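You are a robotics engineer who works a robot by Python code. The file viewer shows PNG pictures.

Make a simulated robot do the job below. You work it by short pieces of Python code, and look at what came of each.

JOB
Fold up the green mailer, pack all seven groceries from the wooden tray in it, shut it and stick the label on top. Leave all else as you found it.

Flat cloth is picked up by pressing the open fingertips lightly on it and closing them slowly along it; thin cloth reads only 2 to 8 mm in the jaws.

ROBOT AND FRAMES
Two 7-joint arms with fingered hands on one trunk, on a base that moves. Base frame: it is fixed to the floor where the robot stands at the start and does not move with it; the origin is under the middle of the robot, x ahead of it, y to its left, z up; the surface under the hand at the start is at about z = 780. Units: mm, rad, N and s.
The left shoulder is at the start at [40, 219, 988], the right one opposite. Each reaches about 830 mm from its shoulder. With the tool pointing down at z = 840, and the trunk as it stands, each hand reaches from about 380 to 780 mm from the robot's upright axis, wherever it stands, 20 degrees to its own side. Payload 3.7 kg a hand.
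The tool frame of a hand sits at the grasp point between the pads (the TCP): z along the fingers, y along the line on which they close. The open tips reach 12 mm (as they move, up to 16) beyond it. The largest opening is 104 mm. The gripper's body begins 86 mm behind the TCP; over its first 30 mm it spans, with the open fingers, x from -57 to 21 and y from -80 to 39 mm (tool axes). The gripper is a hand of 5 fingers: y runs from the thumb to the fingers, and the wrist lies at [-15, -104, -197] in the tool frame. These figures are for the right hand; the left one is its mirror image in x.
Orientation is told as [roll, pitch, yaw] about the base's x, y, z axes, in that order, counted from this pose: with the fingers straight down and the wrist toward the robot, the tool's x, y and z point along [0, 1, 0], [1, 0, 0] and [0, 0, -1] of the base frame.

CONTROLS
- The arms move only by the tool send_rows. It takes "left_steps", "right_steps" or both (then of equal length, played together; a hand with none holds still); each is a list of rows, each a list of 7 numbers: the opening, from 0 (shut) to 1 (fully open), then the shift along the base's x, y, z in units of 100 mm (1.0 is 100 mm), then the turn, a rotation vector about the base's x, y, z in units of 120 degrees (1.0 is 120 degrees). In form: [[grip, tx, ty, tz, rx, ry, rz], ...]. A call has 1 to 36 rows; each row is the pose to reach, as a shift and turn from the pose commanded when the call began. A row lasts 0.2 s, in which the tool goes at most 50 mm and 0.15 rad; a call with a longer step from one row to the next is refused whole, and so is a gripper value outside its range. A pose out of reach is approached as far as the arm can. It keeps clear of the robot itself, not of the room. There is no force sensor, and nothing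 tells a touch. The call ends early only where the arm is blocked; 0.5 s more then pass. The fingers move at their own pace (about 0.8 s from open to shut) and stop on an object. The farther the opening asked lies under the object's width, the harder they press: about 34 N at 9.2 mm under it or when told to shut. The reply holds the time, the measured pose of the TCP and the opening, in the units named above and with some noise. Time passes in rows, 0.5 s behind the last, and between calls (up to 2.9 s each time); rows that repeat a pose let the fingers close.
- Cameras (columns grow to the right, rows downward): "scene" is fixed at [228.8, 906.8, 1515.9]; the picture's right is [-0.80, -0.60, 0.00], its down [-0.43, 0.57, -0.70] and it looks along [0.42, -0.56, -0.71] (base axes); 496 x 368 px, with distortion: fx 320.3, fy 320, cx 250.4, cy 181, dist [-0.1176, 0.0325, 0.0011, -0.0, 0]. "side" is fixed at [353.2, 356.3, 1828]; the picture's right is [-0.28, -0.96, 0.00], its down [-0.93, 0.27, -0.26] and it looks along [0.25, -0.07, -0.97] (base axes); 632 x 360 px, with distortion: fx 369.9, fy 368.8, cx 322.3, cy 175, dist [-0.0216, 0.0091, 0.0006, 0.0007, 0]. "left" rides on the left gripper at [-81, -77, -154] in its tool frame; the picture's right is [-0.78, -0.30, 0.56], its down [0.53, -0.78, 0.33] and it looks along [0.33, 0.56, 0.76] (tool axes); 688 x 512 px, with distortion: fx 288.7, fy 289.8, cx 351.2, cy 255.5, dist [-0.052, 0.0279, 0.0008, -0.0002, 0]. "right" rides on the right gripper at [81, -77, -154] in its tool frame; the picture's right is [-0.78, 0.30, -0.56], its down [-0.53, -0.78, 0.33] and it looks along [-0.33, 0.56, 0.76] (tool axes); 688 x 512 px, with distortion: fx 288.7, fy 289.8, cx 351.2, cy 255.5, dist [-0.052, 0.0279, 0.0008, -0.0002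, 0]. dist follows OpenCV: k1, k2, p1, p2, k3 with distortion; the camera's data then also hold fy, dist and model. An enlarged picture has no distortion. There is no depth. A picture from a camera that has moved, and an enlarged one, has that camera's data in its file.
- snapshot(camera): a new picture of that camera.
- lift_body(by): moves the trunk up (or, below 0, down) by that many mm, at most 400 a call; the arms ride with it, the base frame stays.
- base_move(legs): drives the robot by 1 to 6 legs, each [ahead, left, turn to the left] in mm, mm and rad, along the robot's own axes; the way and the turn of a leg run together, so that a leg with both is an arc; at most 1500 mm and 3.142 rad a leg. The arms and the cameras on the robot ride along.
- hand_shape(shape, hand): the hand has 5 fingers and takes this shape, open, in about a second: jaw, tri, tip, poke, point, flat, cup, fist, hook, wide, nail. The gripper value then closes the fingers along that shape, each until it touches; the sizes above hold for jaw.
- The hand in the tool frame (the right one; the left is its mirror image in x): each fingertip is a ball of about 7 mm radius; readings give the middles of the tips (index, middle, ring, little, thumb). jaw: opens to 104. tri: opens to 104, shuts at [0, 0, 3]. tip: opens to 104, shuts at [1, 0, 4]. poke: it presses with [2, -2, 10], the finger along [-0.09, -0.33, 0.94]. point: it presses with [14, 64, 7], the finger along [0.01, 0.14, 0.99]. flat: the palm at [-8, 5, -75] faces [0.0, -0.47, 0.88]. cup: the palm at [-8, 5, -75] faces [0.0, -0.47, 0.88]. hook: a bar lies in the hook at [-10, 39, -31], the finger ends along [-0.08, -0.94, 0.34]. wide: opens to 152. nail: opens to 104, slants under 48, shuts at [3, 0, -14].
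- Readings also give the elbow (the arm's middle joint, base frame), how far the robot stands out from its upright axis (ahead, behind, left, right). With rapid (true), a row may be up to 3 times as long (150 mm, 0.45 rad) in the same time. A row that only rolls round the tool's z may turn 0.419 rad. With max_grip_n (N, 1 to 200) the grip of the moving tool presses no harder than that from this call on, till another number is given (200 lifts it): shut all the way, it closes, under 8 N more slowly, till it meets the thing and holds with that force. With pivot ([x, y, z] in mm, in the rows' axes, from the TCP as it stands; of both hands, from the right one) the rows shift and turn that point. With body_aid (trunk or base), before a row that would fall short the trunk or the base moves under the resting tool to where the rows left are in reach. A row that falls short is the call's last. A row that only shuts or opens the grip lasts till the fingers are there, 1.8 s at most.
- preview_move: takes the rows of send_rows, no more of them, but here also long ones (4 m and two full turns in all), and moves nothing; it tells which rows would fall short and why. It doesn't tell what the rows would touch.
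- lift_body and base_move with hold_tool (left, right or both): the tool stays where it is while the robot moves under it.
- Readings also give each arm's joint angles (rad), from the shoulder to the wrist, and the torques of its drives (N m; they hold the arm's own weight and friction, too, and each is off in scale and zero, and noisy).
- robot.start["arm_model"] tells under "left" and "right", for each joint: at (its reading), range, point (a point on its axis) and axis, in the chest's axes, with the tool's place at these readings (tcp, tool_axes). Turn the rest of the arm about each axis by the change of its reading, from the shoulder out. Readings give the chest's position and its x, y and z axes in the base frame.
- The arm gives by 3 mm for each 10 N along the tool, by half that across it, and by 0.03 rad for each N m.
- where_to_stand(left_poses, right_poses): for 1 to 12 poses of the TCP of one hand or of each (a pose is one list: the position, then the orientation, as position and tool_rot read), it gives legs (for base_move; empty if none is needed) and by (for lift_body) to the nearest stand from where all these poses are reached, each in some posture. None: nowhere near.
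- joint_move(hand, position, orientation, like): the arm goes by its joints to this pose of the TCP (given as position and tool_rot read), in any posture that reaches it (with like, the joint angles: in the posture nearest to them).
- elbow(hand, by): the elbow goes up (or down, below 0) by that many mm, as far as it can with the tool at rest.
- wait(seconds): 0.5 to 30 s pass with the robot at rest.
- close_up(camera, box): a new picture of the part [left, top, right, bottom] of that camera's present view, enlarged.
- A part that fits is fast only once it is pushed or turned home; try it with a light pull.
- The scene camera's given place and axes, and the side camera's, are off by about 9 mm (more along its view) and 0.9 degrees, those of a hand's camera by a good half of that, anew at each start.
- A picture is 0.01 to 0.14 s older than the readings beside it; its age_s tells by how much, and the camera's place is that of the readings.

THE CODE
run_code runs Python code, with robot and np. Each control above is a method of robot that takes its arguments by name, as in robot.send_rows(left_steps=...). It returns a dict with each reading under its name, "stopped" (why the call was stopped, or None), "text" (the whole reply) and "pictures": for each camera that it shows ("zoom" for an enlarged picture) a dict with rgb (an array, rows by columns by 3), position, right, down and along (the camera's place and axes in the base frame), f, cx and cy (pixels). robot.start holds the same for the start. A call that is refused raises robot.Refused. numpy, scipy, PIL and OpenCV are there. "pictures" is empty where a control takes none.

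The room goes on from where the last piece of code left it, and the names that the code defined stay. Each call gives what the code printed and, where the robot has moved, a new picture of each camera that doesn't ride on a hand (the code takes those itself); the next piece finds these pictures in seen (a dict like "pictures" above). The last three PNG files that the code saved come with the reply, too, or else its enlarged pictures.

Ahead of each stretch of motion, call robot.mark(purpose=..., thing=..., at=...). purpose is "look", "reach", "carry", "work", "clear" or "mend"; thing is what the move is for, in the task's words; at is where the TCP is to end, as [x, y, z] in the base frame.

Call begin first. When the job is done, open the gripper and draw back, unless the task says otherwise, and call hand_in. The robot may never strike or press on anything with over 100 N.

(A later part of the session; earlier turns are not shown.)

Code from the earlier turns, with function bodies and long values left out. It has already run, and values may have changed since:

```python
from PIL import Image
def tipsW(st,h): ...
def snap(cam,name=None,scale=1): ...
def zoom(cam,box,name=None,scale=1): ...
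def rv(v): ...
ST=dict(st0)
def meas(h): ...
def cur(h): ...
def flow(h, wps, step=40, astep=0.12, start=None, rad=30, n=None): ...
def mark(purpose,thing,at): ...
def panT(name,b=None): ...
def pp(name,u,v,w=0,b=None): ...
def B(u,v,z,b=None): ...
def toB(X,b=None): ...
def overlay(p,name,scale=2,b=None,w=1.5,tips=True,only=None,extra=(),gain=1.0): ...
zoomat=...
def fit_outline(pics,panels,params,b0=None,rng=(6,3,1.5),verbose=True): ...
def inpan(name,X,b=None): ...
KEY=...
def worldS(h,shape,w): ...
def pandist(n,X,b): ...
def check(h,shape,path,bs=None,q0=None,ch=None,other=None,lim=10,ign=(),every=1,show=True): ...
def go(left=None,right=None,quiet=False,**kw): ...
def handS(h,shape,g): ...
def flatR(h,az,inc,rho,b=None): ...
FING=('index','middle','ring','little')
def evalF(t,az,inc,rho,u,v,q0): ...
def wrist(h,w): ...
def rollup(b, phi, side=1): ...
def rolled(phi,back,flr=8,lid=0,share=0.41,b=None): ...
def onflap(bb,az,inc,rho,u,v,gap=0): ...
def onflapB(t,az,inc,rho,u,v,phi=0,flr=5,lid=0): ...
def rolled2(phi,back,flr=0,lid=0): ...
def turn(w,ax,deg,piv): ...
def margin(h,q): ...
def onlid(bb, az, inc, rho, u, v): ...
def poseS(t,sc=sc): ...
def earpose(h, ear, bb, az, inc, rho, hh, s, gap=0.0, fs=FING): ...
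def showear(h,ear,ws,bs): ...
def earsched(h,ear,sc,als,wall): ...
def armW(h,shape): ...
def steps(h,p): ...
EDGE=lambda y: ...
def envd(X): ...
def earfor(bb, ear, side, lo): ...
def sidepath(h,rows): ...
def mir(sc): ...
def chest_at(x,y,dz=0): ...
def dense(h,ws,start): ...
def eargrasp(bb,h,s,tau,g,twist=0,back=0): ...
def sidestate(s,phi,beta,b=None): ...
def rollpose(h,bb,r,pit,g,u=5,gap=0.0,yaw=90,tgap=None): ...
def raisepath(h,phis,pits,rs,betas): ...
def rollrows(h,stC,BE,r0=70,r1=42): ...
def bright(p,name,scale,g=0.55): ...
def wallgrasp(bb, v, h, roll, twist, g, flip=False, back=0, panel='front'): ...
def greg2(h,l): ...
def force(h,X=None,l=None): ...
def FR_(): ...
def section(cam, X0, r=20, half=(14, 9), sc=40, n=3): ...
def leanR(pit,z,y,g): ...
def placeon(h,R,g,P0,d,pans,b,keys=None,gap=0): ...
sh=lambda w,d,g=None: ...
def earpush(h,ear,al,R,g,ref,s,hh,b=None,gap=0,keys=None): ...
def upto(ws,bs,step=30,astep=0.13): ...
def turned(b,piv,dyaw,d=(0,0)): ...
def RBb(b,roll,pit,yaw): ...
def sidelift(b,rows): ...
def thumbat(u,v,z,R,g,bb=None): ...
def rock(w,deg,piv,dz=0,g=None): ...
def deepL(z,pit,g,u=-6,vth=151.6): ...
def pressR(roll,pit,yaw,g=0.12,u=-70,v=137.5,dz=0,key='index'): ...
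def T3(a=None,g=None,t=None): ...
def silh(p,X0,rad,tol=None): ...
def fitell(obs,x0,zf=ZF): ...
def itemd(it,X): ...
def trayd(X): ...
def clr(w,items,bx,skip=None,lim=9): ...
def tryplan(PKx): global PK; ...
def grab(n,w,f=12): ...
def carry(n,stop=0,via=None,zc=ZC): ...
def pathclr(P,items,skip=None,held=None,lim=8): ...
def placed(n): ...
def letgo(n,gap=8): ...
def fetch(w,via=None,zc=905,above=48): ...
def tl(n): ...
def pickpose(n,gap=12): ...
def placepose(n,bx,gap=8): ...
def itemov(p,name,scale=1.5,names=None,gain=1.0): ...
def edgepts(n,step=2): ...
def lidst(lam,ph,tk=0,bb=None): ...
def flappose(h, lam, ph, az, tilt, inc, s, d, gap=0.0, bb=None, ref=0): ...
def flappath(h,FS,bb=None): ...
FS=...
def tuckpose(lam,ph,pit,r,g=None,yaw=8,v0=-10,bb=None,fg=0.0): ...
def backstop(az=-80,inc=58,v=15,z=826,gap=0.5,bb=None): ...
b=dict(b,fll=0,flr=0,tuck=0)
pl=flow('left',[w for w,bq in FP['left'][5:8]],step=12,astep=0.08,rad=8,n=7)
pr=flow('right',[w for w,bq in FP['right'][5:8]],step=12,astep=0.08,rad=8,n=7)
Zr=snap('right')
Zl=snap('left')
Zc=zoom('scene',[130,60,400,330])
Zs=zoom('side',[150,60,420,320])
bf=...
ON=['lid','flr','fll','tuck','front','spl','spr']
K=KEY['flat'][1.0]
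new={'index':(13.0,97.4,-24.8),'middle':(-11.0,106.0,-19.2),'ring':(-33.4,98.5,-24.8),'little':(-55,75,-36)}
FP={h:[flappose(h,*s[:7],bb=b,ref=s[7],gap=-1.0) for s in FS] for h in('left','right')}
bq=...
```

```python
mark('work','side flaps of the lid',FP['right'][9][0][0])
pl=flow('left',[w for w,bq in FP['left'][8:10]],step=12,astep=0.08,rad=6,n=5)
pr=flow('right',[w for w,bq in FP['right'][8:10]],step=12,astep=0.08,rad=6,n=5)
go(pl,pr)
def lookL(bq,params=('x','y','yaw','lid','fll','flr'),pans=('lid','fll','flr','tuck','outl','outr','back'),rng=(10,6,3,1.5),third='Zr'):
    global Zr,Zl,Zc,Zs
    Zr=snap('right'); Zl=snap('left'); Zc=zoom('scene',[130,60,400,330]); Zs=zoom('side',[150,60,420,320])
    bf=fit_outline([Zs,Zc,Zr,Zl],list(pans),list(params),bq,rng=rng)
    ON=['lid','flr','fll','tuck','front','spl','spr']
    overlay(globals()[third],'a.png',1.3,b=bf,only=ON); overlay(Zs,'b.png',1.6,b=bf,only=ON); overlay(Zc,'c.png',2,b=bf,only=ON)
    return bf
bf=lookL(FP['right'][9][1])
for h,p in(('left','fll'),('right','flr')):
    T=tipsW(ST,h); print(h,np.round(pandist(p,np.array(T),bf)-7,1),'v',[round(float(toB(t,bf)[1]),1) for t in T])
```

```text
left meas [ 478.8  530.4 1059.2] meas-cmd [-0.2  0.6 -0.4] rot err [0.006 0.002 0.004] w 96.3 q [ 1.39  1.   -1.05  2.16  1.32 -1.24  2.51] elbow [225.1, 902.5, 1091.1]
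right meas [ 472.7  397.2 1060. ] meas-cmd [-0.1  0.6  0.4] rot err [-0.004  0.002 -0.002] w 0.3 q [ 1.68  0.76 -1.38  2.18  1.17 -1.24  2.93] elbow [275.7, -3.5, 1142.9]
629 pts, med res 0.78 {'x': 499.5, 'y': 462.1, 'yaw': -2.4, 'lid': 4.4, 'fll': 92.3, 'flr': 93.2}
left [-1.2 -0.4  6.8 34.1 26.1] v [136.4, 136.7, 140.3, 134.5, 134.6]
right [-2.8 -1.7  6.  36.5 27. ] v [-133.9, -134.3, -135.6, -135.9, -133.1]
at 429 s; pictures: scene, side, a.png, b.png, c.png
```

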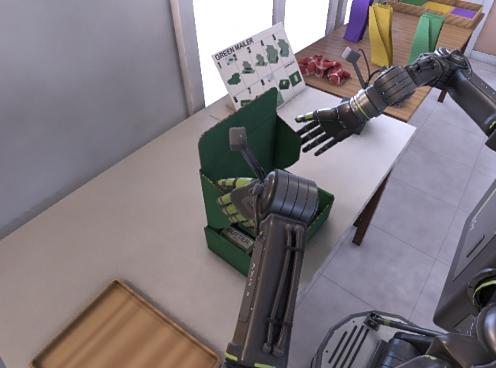

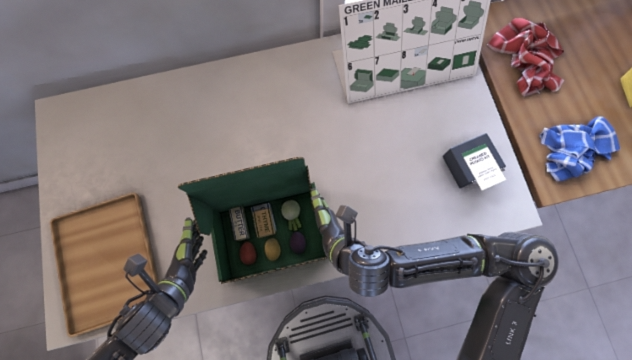

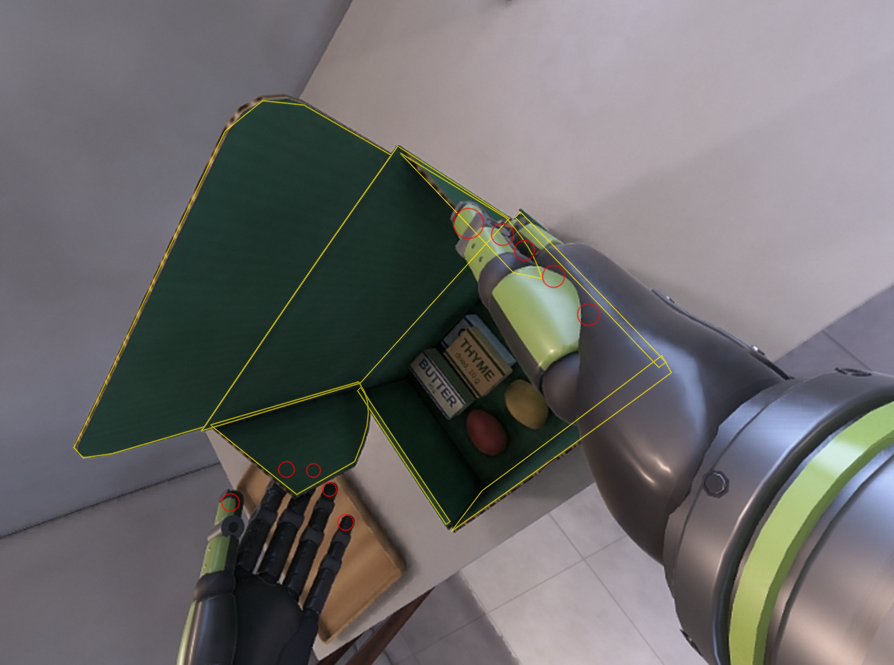

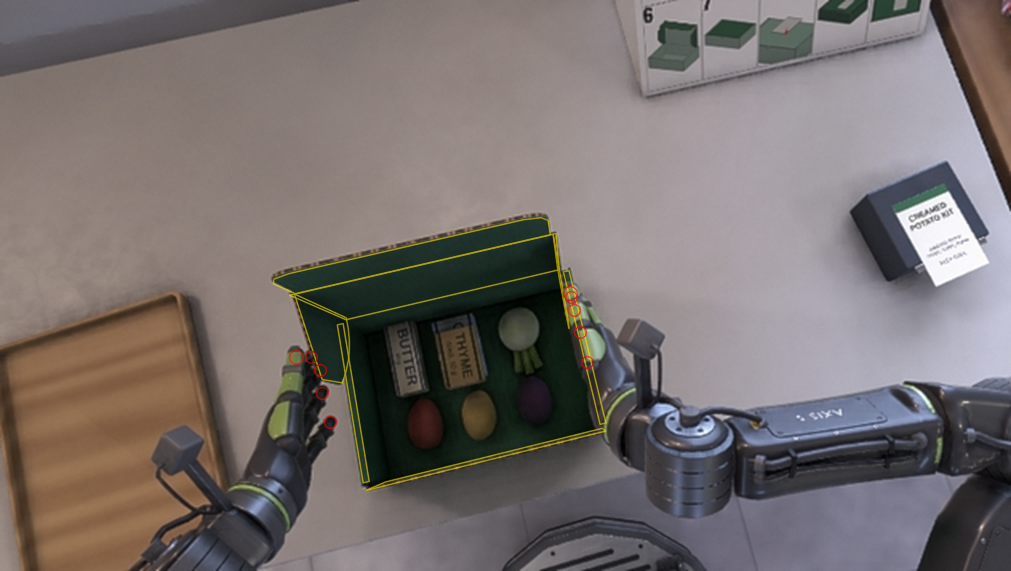

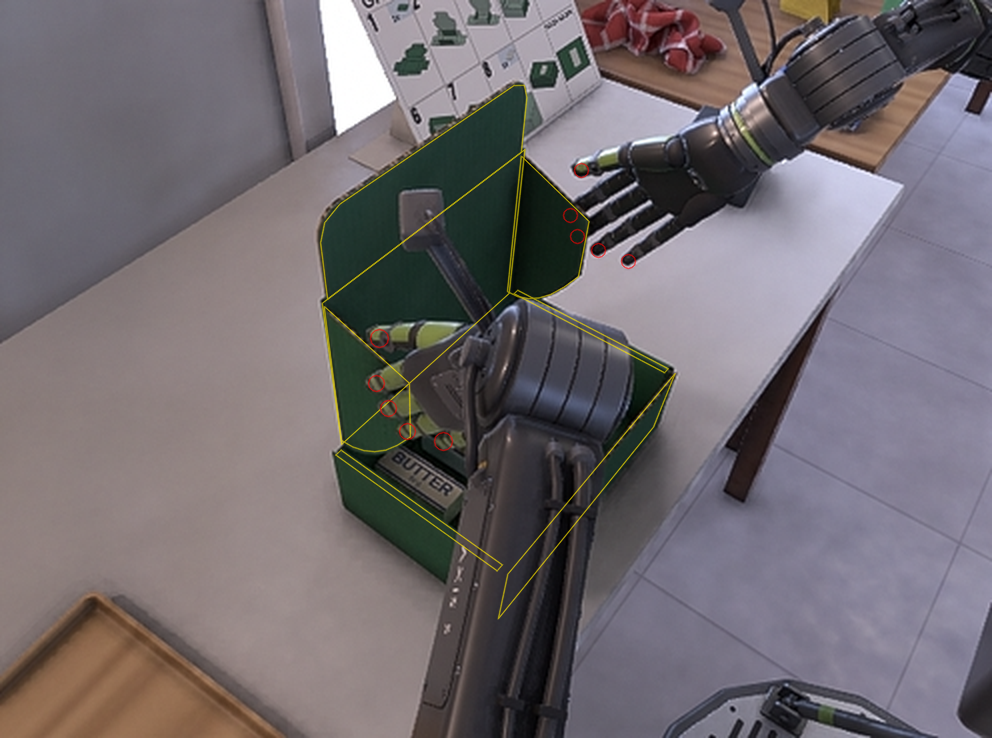

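```python
b.update(x=bf['x'],y=bf['y'],yaw=-2.55); BOX=b
FP={h:[flappose(h,*s[:7],bb=b,ref=s[7],gap=-1.0) for s in FS] for h in('left','right')}
mark('work','lid with its side flaps',FP['right'][11][0][0])
pl=flow('left',[w for w,bq in FP['left'][10:12]],step=12,astep=0.08,rad=6,n=7)
pr=flow('right',[w for w,bq in FP['right'][10:12]],step=12,astep=0.08,rad=6,n=7)
go(pl,pr)
bf=lookL(dict(FP['right'][11][1],lid=21),rng=(16,10,6,3,1.5))
for h,p in(('left','fll'),('right','flr')):
    T=tipsW(ST,h); print(h,np.round(pandist(p,np.array(T),bf)-7,1),'v',[round(float(toB(t,bf)[1]),1) for t in T],[np.round(inpan(p,t,bf)).tolist() for t in T[:3]])
```

```text
left meas [ 445.   543.  1039.6] meas-cmd [1.2 0.3 0. ] rot err [ 0.001 -0.005  0.002] w 0.3 q [ 1.25  1.16 -1.01  2.23  1.45 -1.05  2.38] elbow [178.8, 926.5, 1081.4]
right meas [ 436.9  385.5 1039. ] meas-cmd [ 0.  -1.2 -0.6] rot err [-0.003 -0.002 -0.007] w 96.0 q [ 1.56  0.92 -1.35  2.3   1.18 -1.08  2.88] elbow [243.6, -35.8, 1120.0]
700 pts, med res 0.69 {'x': 498.7, 'y': 462.9, 'yaw': -2.3, 'lid': 10.7, 'fll': 92.2, 'flr': 87.5}
left [ 0.5  1.7 24.4 55.2 15. ] v [137.5, 135.5, 139.4, 138.2, 140.8] [[315.0, 207.0, -9.0], [294.0, 222.0, -8.0], [290.0, 245.0, -12.0]]
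right [-3.9  2.2 26.8 57.7 14.2] v [-139.6, -138.3, -138.9, -142.4, -143.0] [[313.0, -211.0, -5.0], [294.0, -225.0, -3.0], [292.0, -250.0, -2.0]]
at 431 s; pictures: scene, side, a.png, b.png, c.png
```

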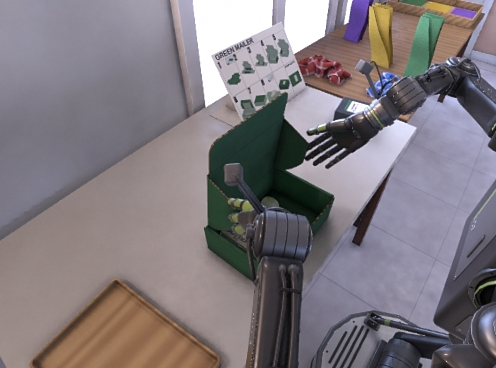

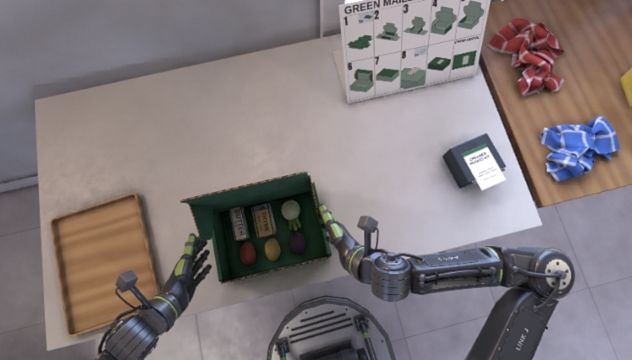

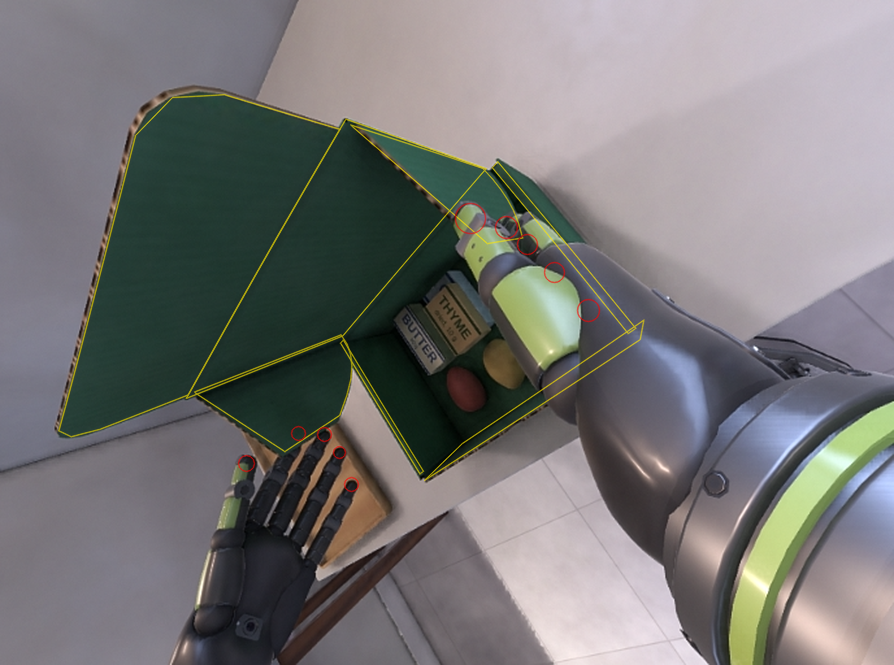

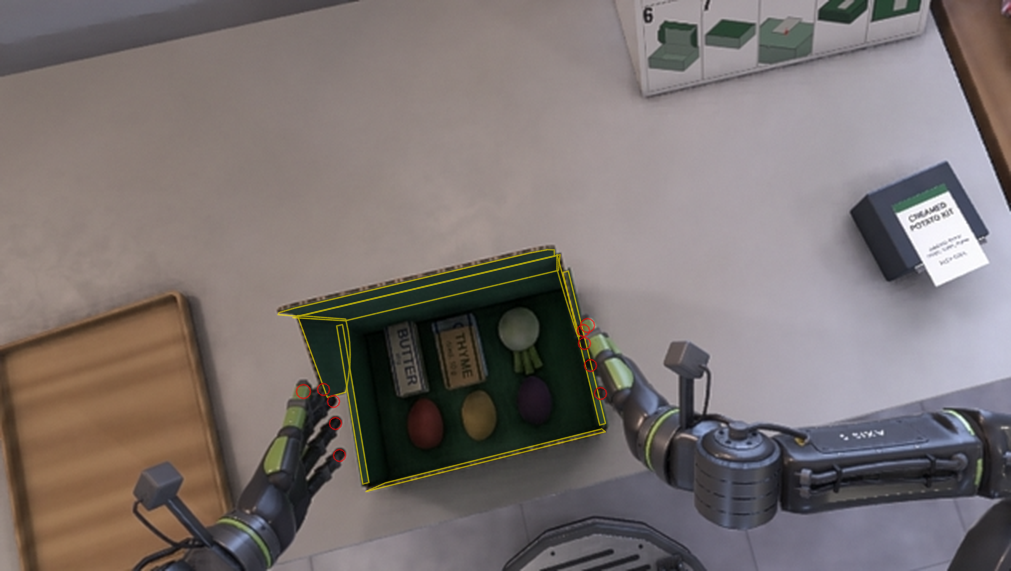

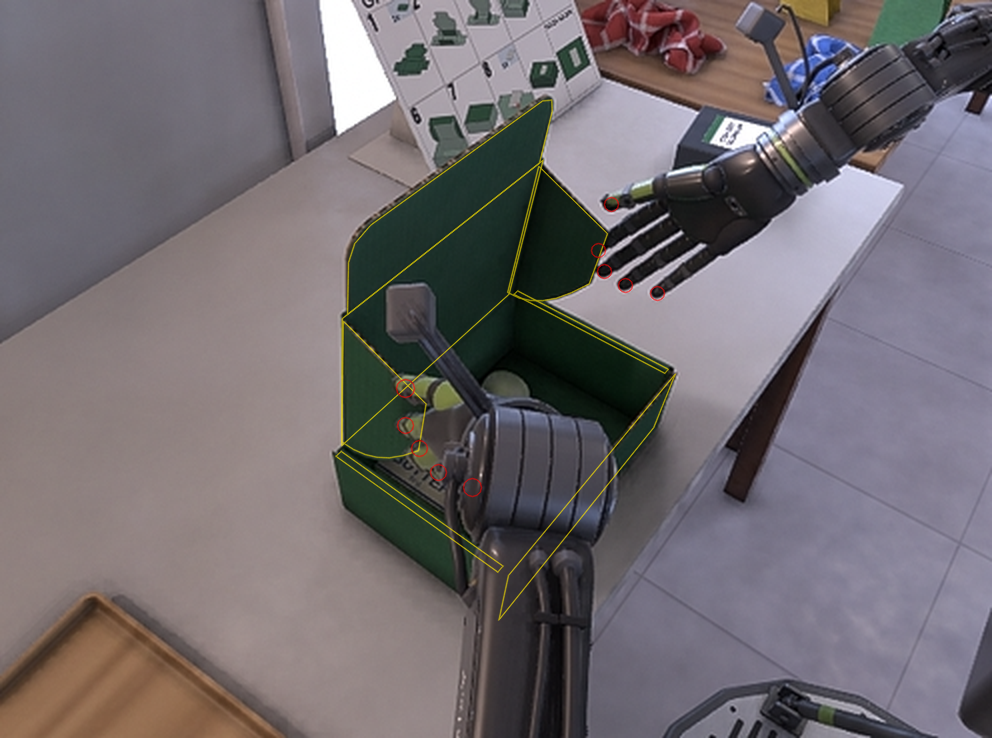

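```python
Xr=B(75,-134,880,bf); Xl=B(75,134,880,bf)
z1=zoomat('right',Xr,70); z2=zoomat('left',Xl,70); z3=zoomat('scene',Xr,70); z4=zoomat('left',Xr,70); z5=zoomat('right',Xl,70); z6=zoomat('side',Xr,70)
def tile(ps,name,g=1.6,sz=480,cols=3):
    ims=[np.array(Image.fromarray(np.clip(p['rgb']*float(g),0,255).astype('uint8')).resize((sz,sz),Image.LANCZOS)) for p in ps]
    while len(ims)%cols: ims.append(np.zeros_like(ims[0]))
    Image.fromarray(np.vstack([np.hstack(ims[i:i+cols]) for i in range(0,len(ims),cols)])).save(name)
tile([z1,z2,z3,z4,z5,z6],'a.png',g=1.8)
print([z['rgb'].shape for z in(z1,z2,z3,z4,z5,z6)])
for h in('left','right'): print(h,force(h,tipsW(ST,h)[0]))
```

```text
[(510, 688, 3), (510, 688, 3), (369, 496, 3), (510, 688, 3), (510, 688, 3), (357, 632, 3)]
left [-0.5 -1.2  0. ]
right [ 0.2  1.6 -0. ]
at 431 s; pictures: a.png
```

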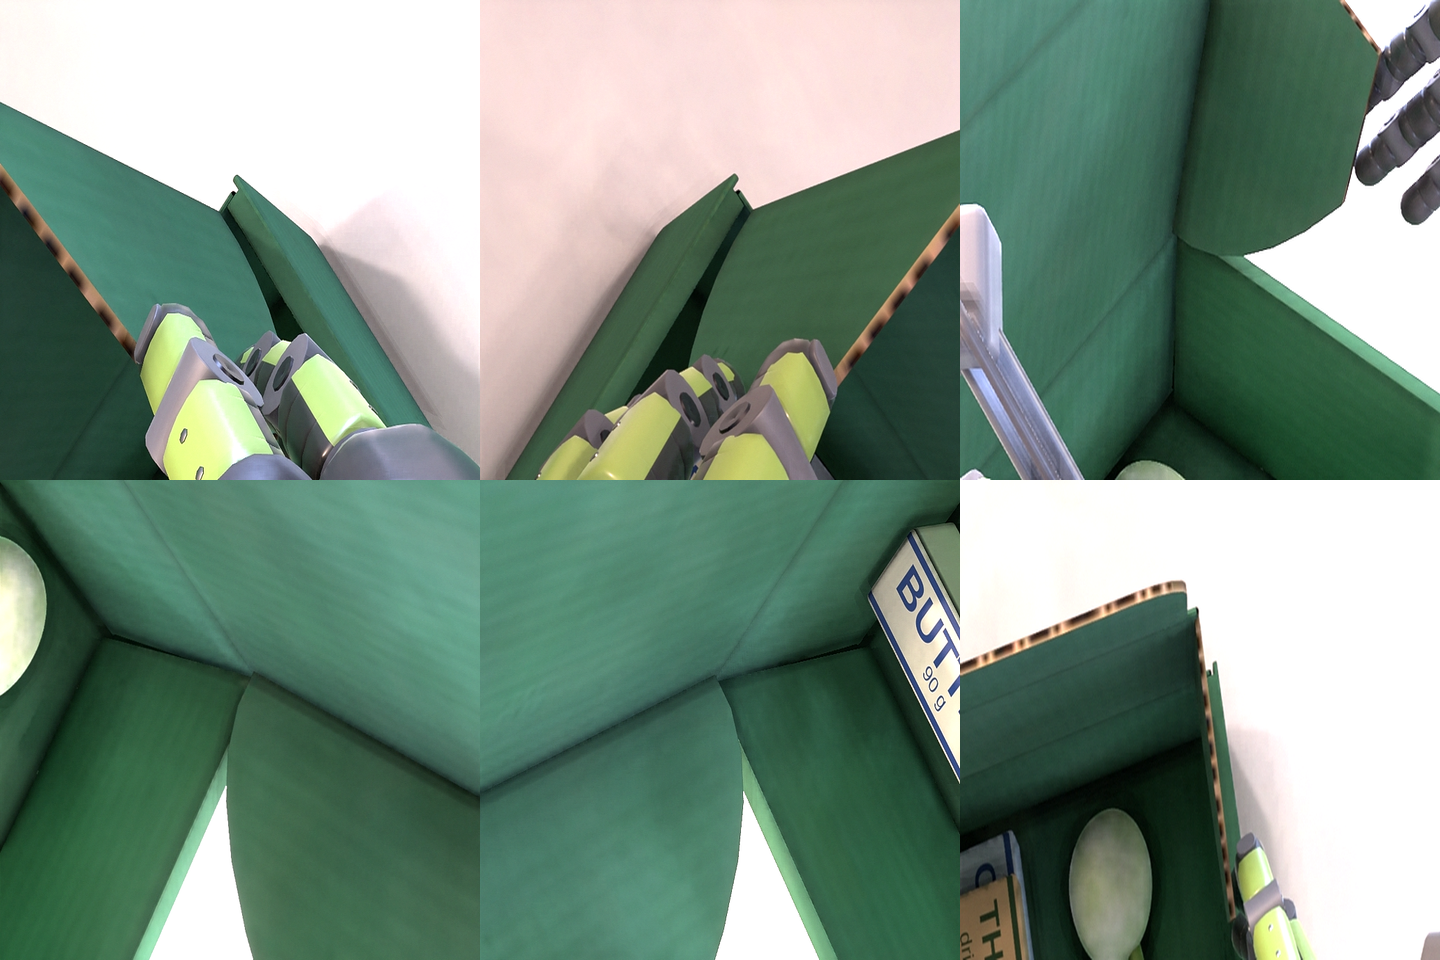

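```python
b.update(x=bf['x'],y=bf['y'],yaw=-2.45); BOX=b
def fp2(h,lam,ph,az,tilt,inc,rho,s,d,gap=0.0,bb=None,key='index',on=None):
    bq=lidst(lam,ph,0,bb); sv=1 if h=='left' else -1; pan='fll' if h=='left' else 'flr'
    R=flatR(h,-sv*az,inc,rho,bq)@rv([np.radians(tilt),0,0]); S=handS(h,'flat',1.0); A=np.vstack([S[k] for k in (on or FING)])
    nrm=-panT(pan,bq)[1][:,2]; H=S[key][-1,:3]; E=pp(pan,190+s,sv*(131.5+d),0,bq)
    for k in np.arange(60,-10,-0.25):
        P=E+nrm*k-R@H
        if (pandist(pan,P+A[:,:3]@R.T,bq)-A[:,3]).min()<=max(gap,0): break
    return (P+nrm*min(gap,0),R,1.0),bq
def rep(h,w,bq):
    p='fll' if h=='left' else 'flr'; S=worldS(h,'flat',w)
    print(np.round(w[0]),{k:round(float((pandist(p,S[k][:,:3],bq)-S[k][:,3]).min()),1) for k in list(FING)+['thumb','palm']},'thumb-lid/tuck',round(float(min((pandist(q,S['thumb'][:,:3],bq)-S['thumb'][:,3]).min() for q in('lid','tuck'))),1),[(np.round(np.abs(inpan(p,S[k][-1,:3],bq))-[190,131.5,0])).tolist() for k in('index','middle','ring')])
for az,tilt,inc,rho in [(2,15,50,0),(2,10,50,0),(0,8,50,0),(4,8,50,0),(6,8,50,0),(0,10,50,5),(0,10,50,-5),(-4,15,50,0)]:
    print(az,tilt,inc,rho,end=' '); rep('right',*fp2('right',5,92,az,tilt,inc,rho,150,10))
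for az,tilt,inc,rho in [(20,15,50,0),(30,15,50,0),(25,5,45,0),(35,5,45,0),(40,5,45,0)]:
    print(az,tilt,inc,rho,end=' '); rep('right',*fp2('right',5,55,az,tilt,inc,rho,150,14))
```

```text
2 15 50 0 [ 513.  392. 1069.] {'index': -0.3, 'middle': 0.2, 'ring': 2.8, 'little': 2.8, 'thumb': 17.8, 'palm': 41.7} thumb-lid/tuck 7.8 [[150.0, 10.0, 8.0], [128.0, 24.0, 9.0], [123.0, 47.0, 11.0]]
2 10 50 0 [ 517.  398. 1064.] {'index': -0.3, 'middle': 1.1, 'ring': 2.9, 'little': 0.6, 'thumb': 17.2, 'palm': 39.2} thumb-lid/tuck 5.6 [[150.0, 10.0, 8.0], [128.0, 24.0, 10.0], [123.0, 47.0, 11.0]]
0 8 50 0 [ 522.  399. 1062.] {'index': 2.1, 'middle': 3.5, 'ring': 4.2, 'little': -0.2, 'thumb': 16.9, 'palm': 38.2} thumb-lid/tuck 5.6 [[150.0, 10.0, 11.0], [128.0, 24.0, 12.0], [123.0, 47.0, 13.0]]
4 8 50 0 [ 516.  398. 1062.] {'index': -0.0, 'middle': 2.1, 'ring': 4.4, 'little': 2.4, 'thumb': 17.1, 'palm': 39.5} thumb-lid/tuck 5.4 [[150.0, 10.0, 8.0], [128.0, 24.0, 11.0], [123.0, 47.0, 13.0]]
6 8 50 0 [ 514.  396. 1062.] {'index': -0.3, 'middle': 2.3, 'ring': 5.4, 'little': 4.5, 'thumb': 17.2, 'palm': 40.5} thumb-lid/tuck 5.7 [[150.0, 10.0, 8.0], [128.0, 24.0, 11.0], [123.0, 47.0, 14.0]]
0 10 50 5 [ 525.  392. 1069.] {'index': 7.2, 'middle': 6.1, 'ring': 5.2, 'little': -0.2, 'thumb': 19.0, 'palm': 39.2} thumb-lid/tuck 11.4 [[150.0, 10.0, 16.0], [128.0, 24.0, 15.0], [123.0, 47.0, 14.0]]
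0 10 50 -5 [ 515.  398. 1060.] {'index': -0.3, 'middle': 2.8, 'ring': 5.7, 'little': 4.2, 'thumb': 16.9, 'palm': 39.8} thumb-lid/tuck 5.1 [[150.0, 10.0, 8.0], [128.0, 24.0, 11.0], [123.0, 47.0, 14.0]]
-4 15 50 0 [ 520.  393. 1069.] {'index': 4.0, 'middle': 3.2, 'ring': 3.4, 'little': -0.1, 'thumb': 18.4, 'palm': 39.7} thumb-lid/tuck 10.0 [[150.0, 10.0, 12.0], [128.0, 24.0, 12.0], [123.0, 47.0, 12.0]]
20 15 50 0 [ 508.  347. 1071.] {'index': 19.4, 'middle': 15.5, 'ring': 10.1, 'little': -0.2, 'thumb': 28.5, 'palm': 39.3} thumb-lid/tuck 26.2 [[150.0, 14.0, 29.0], [128.0, 27.0, 24.0], [122.0, 50.0, 19.0]]
30 15 50 0 [ 494.  343. 1070.] {'index': 8.8, 'middle': 6.1, 'ring': 4.8, 'little': -0.0, 'thumb': 22.8, 'palm': 41.4} thumb-lid/tuck 19.7 [[150.0, 14.0, 17.0], [128.0, 27.0, 15.0], [122.0, 51.0, 13.0]]
25 5 45 0 [ 505.  353. 1056.] {'index': 15.4, 'middle': 13.1, 'ring': 8.1, 'little': -0.1, 'thumb': 23.4, 'palm': 32.6} thumb-lid/tuck 21.6 [[150.0, 14.0, 29.0], [127.0, 26.0, 27.0], [119.0, 48.0, 22.0]]
35 5 45 0 [ 489.  349. 1055.] {'index': 6.5, 'middle': 7.3, 'ring': 6.1, 'little': -0.2, 'thumb': 20.0, 'palm': 34.7} thumb-lid/tuck 18.2 [[150.0, 14.0, 16.0], [127.0, 25.0, 16.0], [119.0, 49.0, 15.0]]
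40 5 45 0 [ 483.  346. 1055.] {'index': 1.8, 'middle': 2.7, 'ring': 3.7, 'little': -0.0, 'thumb': 19.8, 'palm': 35.4} thumb-lid/tuck 17.9 [[150.0, 14.0, 10.0], [127.0, 25.0, 11.0], [119.0, 48.0, 12.0]]
at 431 s; pictures: none, as the robot has not moved
```

```python
S1=[(8,78,12,21,51,0,128,68,0),(6,64,25,18,50,0,138,50,0),(5,56,36,15,50,0,147,28,0.5),(5,56,38,15,50,0,151,15,0.5)]
S2=[(5,68,28,15,50,0,151,13,-1),(5,80,17,15,50,0,151,12,-2.5),(5,92,7,15,50,0,151,11,-4)]
S3=[(15,92,6,18,51,0,151,11,-4),(25,92,5,22,52,0,151,11,-4),(35,92,5,25,52,0,151,11,-4),(46,92,5,27,52,0,151,11,-4)]
for h in('left','right'):
    W=[fp2(h,*s) for s in S1+S2+S3]
    if h=='right':
        for w,bq in W: rep(h,w,bq)
    check(h,'flat',[w for w,bq in W],[bq for w,bq in W],lim=6)
```

```text
left 11 rows; maxerr 0.0 margin [1.55 1.28 1.5  0.26 0.93 0.62 0.72] elbow z min 1083 end q [ 1.19  1.29 -1.02  2.25  1.63 -0.91  2.17] 
    [((-4.2, 8), ('index', 'fll')), ((-4.1, 8), ('middle', 'fll')), ((0.9, 8), ('ring', 'fll')), ((1.3, 7), ('thumb', 'tuck')), ((2.9, 3), ('little', 'fll')), ((3.1, 8), ('index', 'lid'))]
[ 440.  359. 1045.] {'index': 2.0, 'middle': -0.2, 'ring': 17.5, 'little': 48.6, 'thumb': 18.4, 'palm': 56.9} thumb-lid/tuck 59.7 [[128.0, 68.0, 10.0], [107.0, 83.0, 8.0], [103.0, 107.0, 10.0]]
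[ 457.  338. 1056.] {'index': 2.0, 'middle': -0.2, 'ring': 1.3, 'little': 29.4, 'thumb': 21.7, 'palm': 53.5} thumb-lid/tuck 45.0 [[138.0, 50.0, 10.0], [116.0, 64.0, 8.0], [111.0, 88.0, 9.0]]
[ 475.  333. 1066.] {'index': 1.5, 'middle': 0.3, 'ring': 1.8, 'little': 8.6, 'thumb': 22.3, 'palm': 47.9} thumb-lid/tuck 26.6 [[147.0, 28.0, 10.0], [125.0, 41.0, 9.0], [119.0, 65.0, 10.0]]
[ 484.  337. 1071.] {'index': 1.0, 'middle': 0.3, 'ring': 2.6, 'little': 2.9, 'thumb': 21.6, 'palm': 44.9} thumb-lid/tuck 17.4 [[151.0, 15.0, 9.0], [129.0, 28.0, 9.0], [123.0, 52.0, 11.0]]
[ 488.  356. 1070.] {'index': -1.0, 'middle': -1.0, 'ring': 2.3, 'little': 3.7, 'thumb': 20.2, 'palm': 44.6} thumb-lid/tuck 13.2 [[151.0, 13.0, 7.0], [129.0, 27.0, 8.0], [123.0, 50.0, 11.0]]
[ 496.  375. 1070.] {'index': -2.7, 'middle': -2.1, 'ring': 1.6, 'little': 3.5, 'thumb': 19.4, 'palm': 44.1} thumb-lid/tuck 10.0 [[151.0, 12.0, 6.0], [129.0, 26.0, 6.0], [123.0, 49.0, 10.0]]
[ 506.  391. 1070.] {'index': -4.2, 'middle': -2.8, 'ring': 1.9, 'little': 4.8, 'thumb': 18.9, 'palm': 44.4} thumb-lid/tuck 7.1 [[151.0, 11.0, 4.0], [129.0, 25.0, 6.0], [124.0, 48.0, 10.0]]
[ 481.  389. 1067.] {'index': -4.2, 'middle': -3.3, 'ring': 1.4, 'little': 5.0, 'thumb': 15.8, 'palm': 55.8} thumb-lid/tuck 1.1 [[151.0, 11.0, 4.0], [132.0, 29.0, 5.0], [131.0, 53.0, 10.0]]
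[ 456.  386. 1061.] {'index': -4.2, 'middle': -4.1, 'ring': 0.9, 'little': 6.8, 'thumb': 14.7, 'palm': 57.4} thumb-lid/tuck 3.1 [[151.0, 11.0, 4.0], [136.0, 32.0, 4.0], [140.0, 56.0, 9.0]]
[ 433.  382. 1049.] {'index': -3.8, 'middle': -4.0, 'ring': 1.4, 'little': 14.6, 'thumb': 16.6, 'palm': 56.1} thumb-lid/tuck 8.1 [[151.0, 11.0, 5.0], [140.0, 35.0, 4.0], [147.0, 57.0, 10.0]]
[ 411.  379. 1030.] {'index': -3.5, 'middle': -4.1, 'ring': 1.6, 'little': 23.3, 'thumb': 20.8, 'palm': 54.7} thumb-lid/tuck 17.9 [[151.0, 11.0, 5.0], [145.0, 36.0, 4.0], [156.0, 57.0, 10.0]]
right 11 rows; maxerr 0.0 margin [1.27 1.17 1.15 0.16 0.98 0.88 0.23] elbow z min 1113 end q [ 1.54  1.02 -1.4   2.36  1.23 -0.92  2.77] 
    [((-4.2, 8), ('index', 'flr')), ((-4.1, 8), ('middle', 'flr')), ((0.9, 8), ('ring', 'flr')), ((1.1, 7), ('thumb', 'tuck')), ((2.9, 3), ('little', 'flr')), ((3.1, 8), ('index', 'lid'))]
at 431 s; pictures: none, as the robot has not moved
```

```python
W1={h:[fp2(h,*s) for s in S1] for h in('left','right')}
mark('mend','side flaps of the lid: fingertips nearer the creases',W1['right'][-1][0][0])
pl=flow('left',[w for w,bq in W1['left']],step=18,astep=0.1,rad=14,n=9)
pr=flow('right',[w for w,bq in W1['right']],step=18,astep=0.1,rad=14,n=9)
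go(pl,pr)
bf=lookL(W1['right'][-1][1],rng=(16,10,6,3,1.5))
for h,p in(('left','fll'),('right','flr')):
    T=tipsW(ST,h); print(h,np.round(pandist(p,np.array(T),bf)-7,1),[np.round(np.abs(inpan(p,t,bf))-[190,131.5,0]).tolist() for t in T[:3]])
```

```text
left meas [ 493.9  589.3 1070.6] meas-cmd [-1.3 -0.1  0.1] rot err [-0.     0.005  0.006] w 96.0 q [ 1.39  0.97 -0.99  1.6   1.95 -1.37  1.37] elbow [234.9, 897.0, 1088.0]
right meas [ 484.7  337.5 1070.9] meas-cmd [0.3 0.4 0.4] rot err [-0.005 -0.001 -0.006] w 0.1 q [ 1.6   0.92 -1.29  1.77  1.9  -1.12  1.65] elbow [245.9, -36.3, 1121.2]
527 pts, med res 0.57 {'x': 499.9, 'y': 462.4, 'yaw': -2.6, 'lid': 4.3, 'fll': 59.1, 'flr': 58.5}
left [-3.8 -1.7  3.5  3.7 22.9] [[150.0, 23.0, 5.0], [128.0, 36.0, 7.0], [121.0, 58.0, 12.0]]
right [-2.6 -0.5  0.6  4.4 22.6] [[150.0, 22.0, 6.0], [129.0, 33.0, 8.0], [124.0, 57.0, 9.0]]
at 434 s; pictures: scene, side, a.png, b.png, c.png
```

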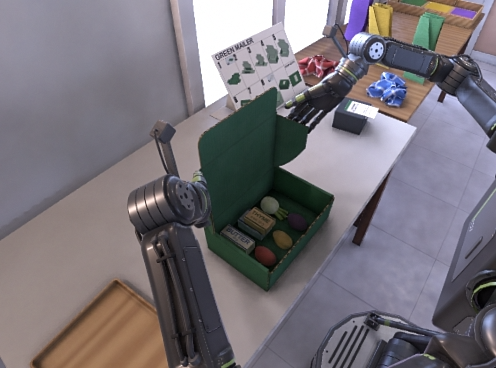

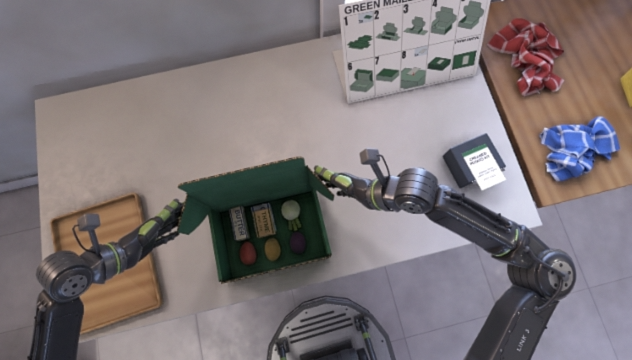

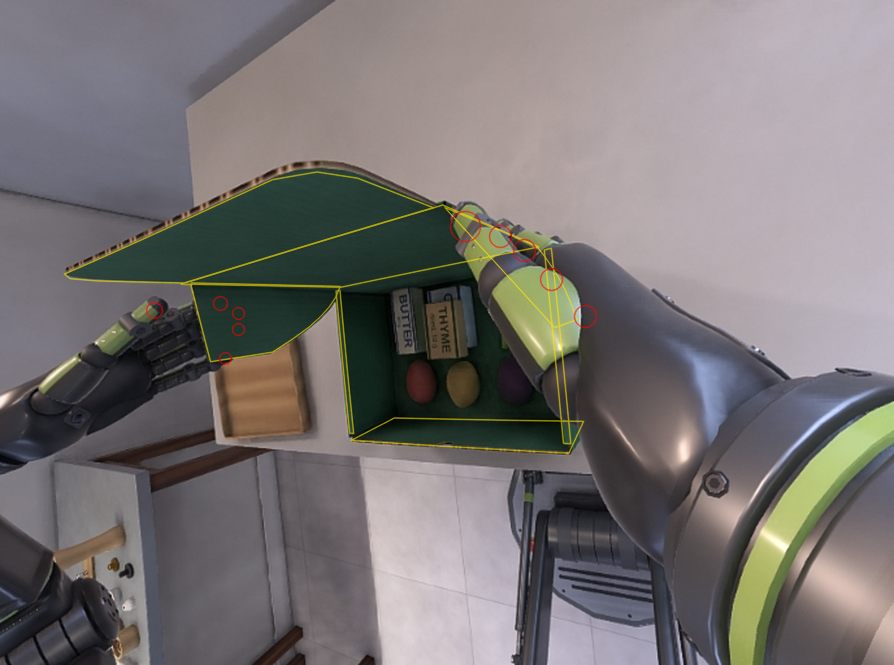

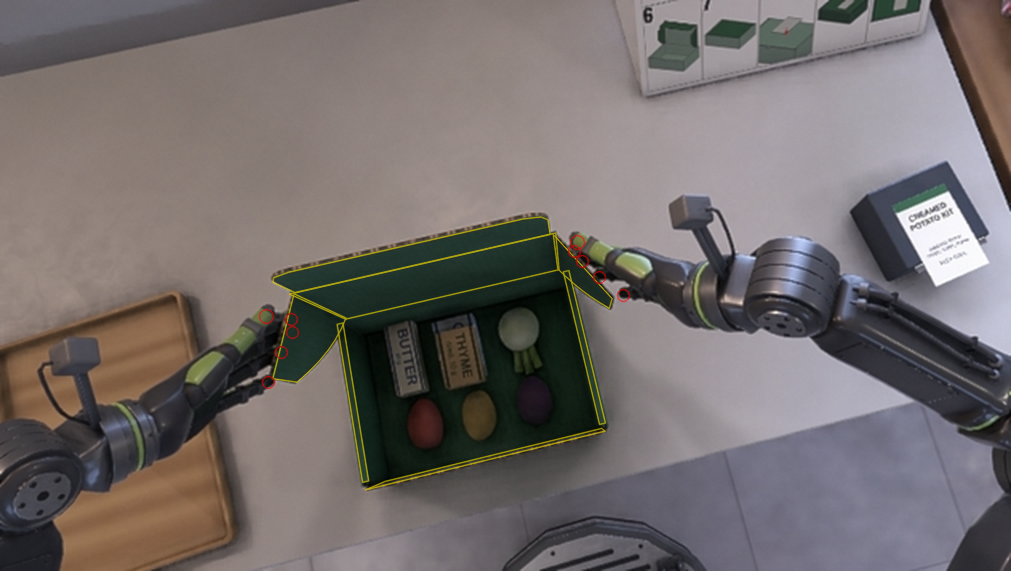

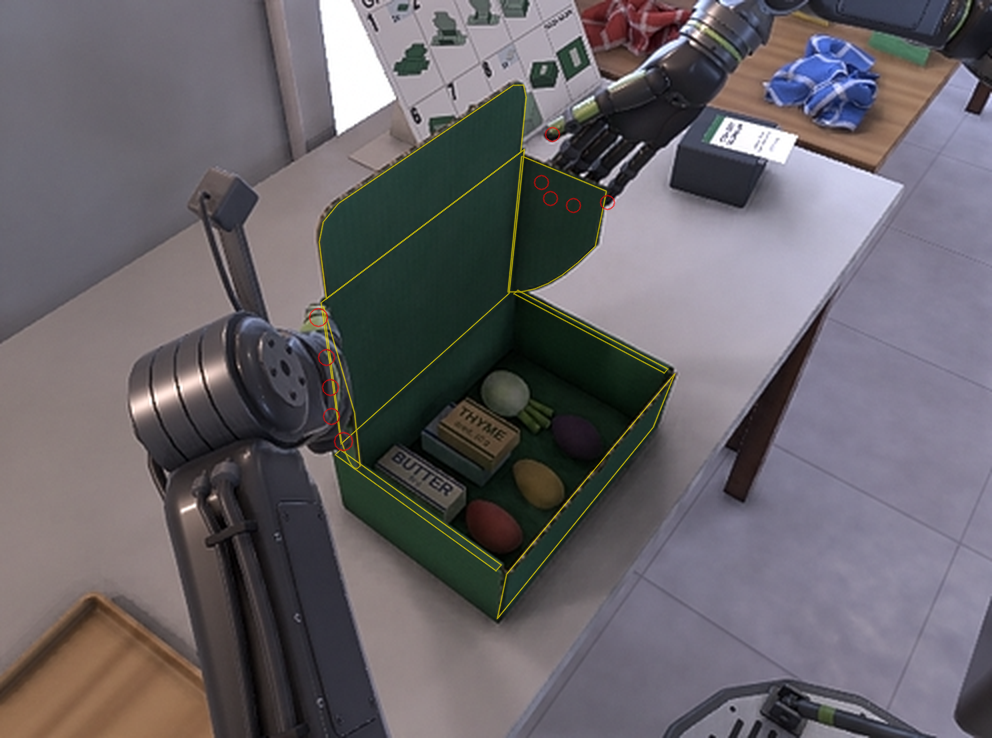

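```python
for h in('left','right'):
    T=tipsW(ST,h); R=meas(h)[1]; print(np.round((np.array(T)-meas(h)[0])@R,1).tolist())
b.update(x=bf['x'],y=bf['y'],yaw=-2.55); BOX=b
S2=[(3,60,35,15,50,0,151,14,0),(3,70,27,15,50,0,151,13,-1),(3,81,17,15,50,0,151,12,-2),(3.5,92,7,15,50,0,151,12,-3)]
W2={h:[fp2(h,*s) for s in S2] for h in('left','right')}
mark('work','side flaps of the lid',W2['right'][-1][0][0])
pl=flow('left',[w for w,bq in W2['left']],step=14,astep=0.1,rad=10,n=8)
pr=flow('right',[w for w,bq in W2['right']],step=14,astep=0.1,rad=10,n=8)
go(pl,pr)
bf=lookL(W2['right'][-1][1],rng=(16,10,6,3,1.5))
for h,p in(('left','fll'),('right','flr')):
    T=tipsW(ST,h); print(h,np.round(pandist(p,np.array(T),bf)-7,1),[np.round(np.abs(inpan(p,t,bf))-[190,131.5,0]).tolist() for t in T[:3]],force(h,T[0]))
    R=meas(h)[1]; print(np.round((np.array(T)-meas(h)[0])@R,1).tolist())
```

```text
[[-12.2, 96.2, -23.1], [11.2, 105.8, -19.2], [33.6, 100.1, -25.9], [53.7, 74.5, -34.5], [-39.9, 56.1, -46.9]]
[[10.9, 96.5, -24.1], [-10.5, 105.7, -20.4], [-33.1, 96.4, -24.3], [-55.2, 75.3, -36.0], [40.2, 56.0, -46.5]]
left meas [ 517.2  535.2 1071.3] meas-cmd [0.5 0.5 0.6] rot err [ 0.002 -0.002  0.013] w 0.0 q [ 1.46  0.95 -1.09  1.96  1.44 -1.2   2.28] elbow [241.1, 892.9, 1098.0]
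right meas [ 509.9  386.4 1071.3] meas-cmd [-0.3 -2.7  0.6] rot err [-0.004 -0.002 -0.006] w 0.1 q [ 1.72  0.78 -1.42  2.    1.31 -1.12  2.67] elbow [271.8, -4.5, 1150.5]
513 pts, med res 0.63 {'x': 499.6, 'y': 462.7, 'yaw': -2.5, 'lid': 4.8, 'fll': 84.6, 'flr': 87.0}
left [-2.6 -1.3 -2.5 -2.8 20.2] [[150.0, 14.0, 6.0], [131.0, 26.0, 7.0], [123.0, 49.0, 6.0]] [ 0.2 -3.7  0.3]
[[-10.5, 98.2, -25.5], [10.9, 106.1, -22.2], [33.3, 98.6, -24.8], [55.2, 75.4, -37.5], [-39.9, 56.1, -46.9]]
right [ 0.9 -1.  -1.5 -0.4 20.8] [[152.0, 15.0, 9.0], [130.0, 25.0, 8.0], [124.0, 49.0, 7.0]] [-0.5  4.3  0.1]
[[11.0, 97.3, -26.5], [-10.1, 105.8, -18.6], [-32.5, 96.8, -21.6], [-54.0, 73.9, -34.0], [40.2, 56.0, -46.5]]
at 436 s; pictures: scene, side, a.png, b.png, c.png
```

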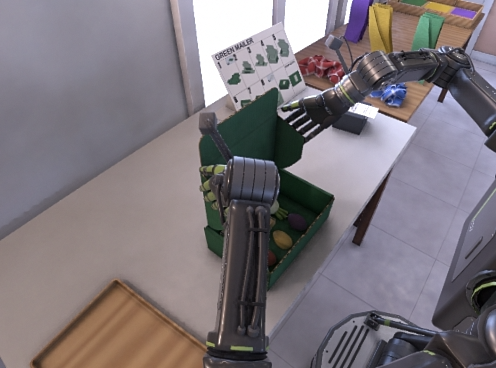

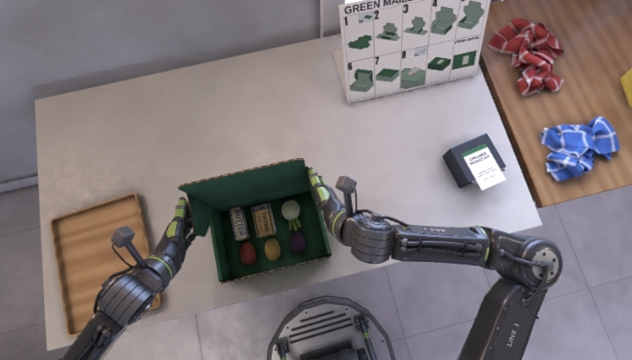

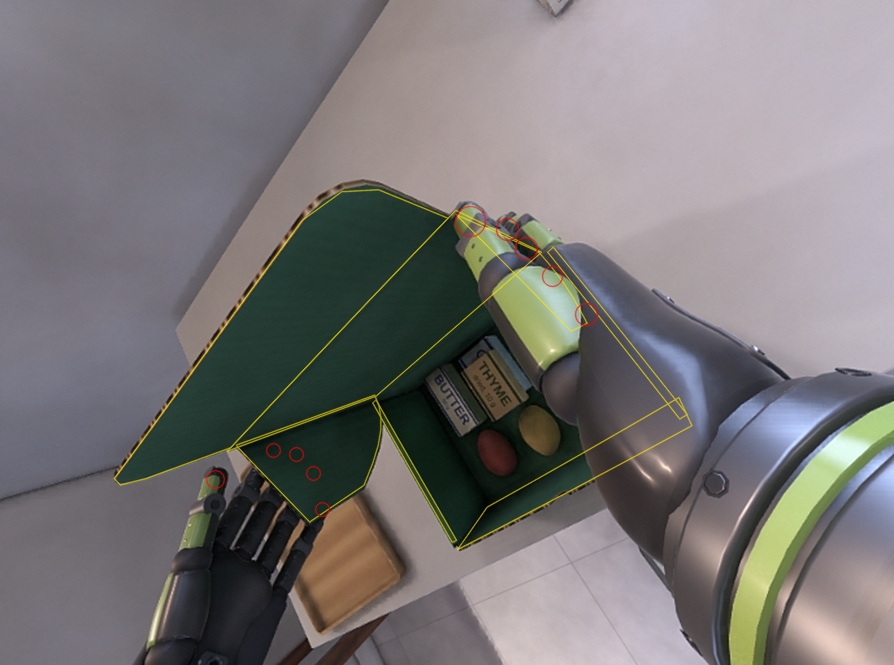

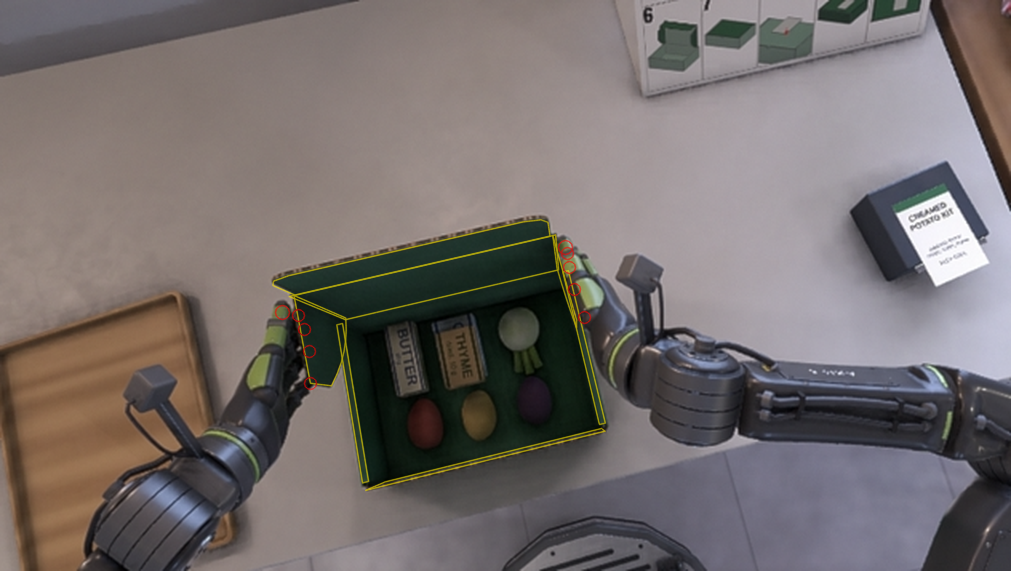

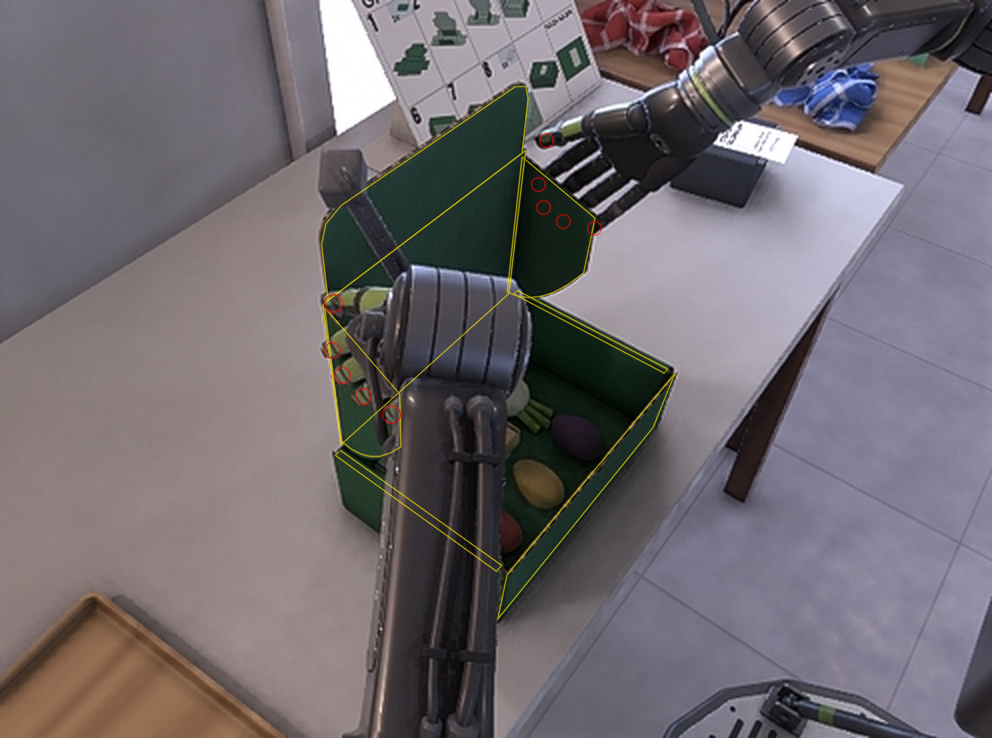

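```python
S3=[(4,92,6,15,50,0,151,12,-7),(9,92,6,16.5,50.5,0,151,12,-7),(16,92,5.5,18,51,0,151,12,-7)]
W3={h:[fp2(h,*s) for s in S3] for h in('left','right')}
mark('work','lid with its side flaps',W3['right'][-1][0][0])
pl=flow('left',[w for w,bq in W3['left']],step=10,astep=0.1,rad=4,n=6)
pr=flow('right',[w for w,bq in W3['right']],step=10,astep=0.1,rad=4,n=6)
go(pl,pr)
bf=lookL(W3['right'][-1][1],rng=(16,10,6,3,1.5))
for h,p in(('left','fll'),('right','flr')):
    T=tipsW(ST,h); print(h,np.round(pandist(p,np.array(T),bf)-7,1),[np.round(np.abs(inpan(p,t,bf))-[190,131.5,0]).tolist() for t in T[:3]],force(h,T[0]))
```

```text
left meas [ 487.7  538.6 1065.2] meas-cmd [ 2.3  4.2 -1.1] rot err [ 0.01  -0.001  0.018] w 96.1 q [ 1.43  1.02 -1.07  2.06  1.47 -1.18  2.34] elbow [221.7, 903.1, 1094.7]
right meas [ 482.4  389.4 1066.8] meas-cmd [ 3.3 -2.8  0.5] rot err [-0.012 -0.007 -0.022] w 96.0 q [ 1.72  0.82 -1.42  2.12  1.3  -1.12  2.77] elbow [263.9, -14.2, 1147.5]
607 pts, med res 0.73 {'x': 490.2, 'y': 466.6, 'yaw': -2.2, 'lid': 14.7, 'fll': 97.6, 'flr': 102.5}
left [-4.  -2.1  2.5 12.  11.3] [[147.0, 8.0, 5.0], [128.0, 24.0, 6.0], [127.0, 48.0, 11.0]] [-7.2 -5.9  3.1]
right [ 2.5  6.1  9.1 20.  14.9] [[150.0, 7.0, 11.0], [130.0, 22.0, 15.0], [130.0, 45.0, 18.0]] [-1.8  6.7  0. ]
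at 438 s; pictures: scene, side, a.png, b.png, c.png
```

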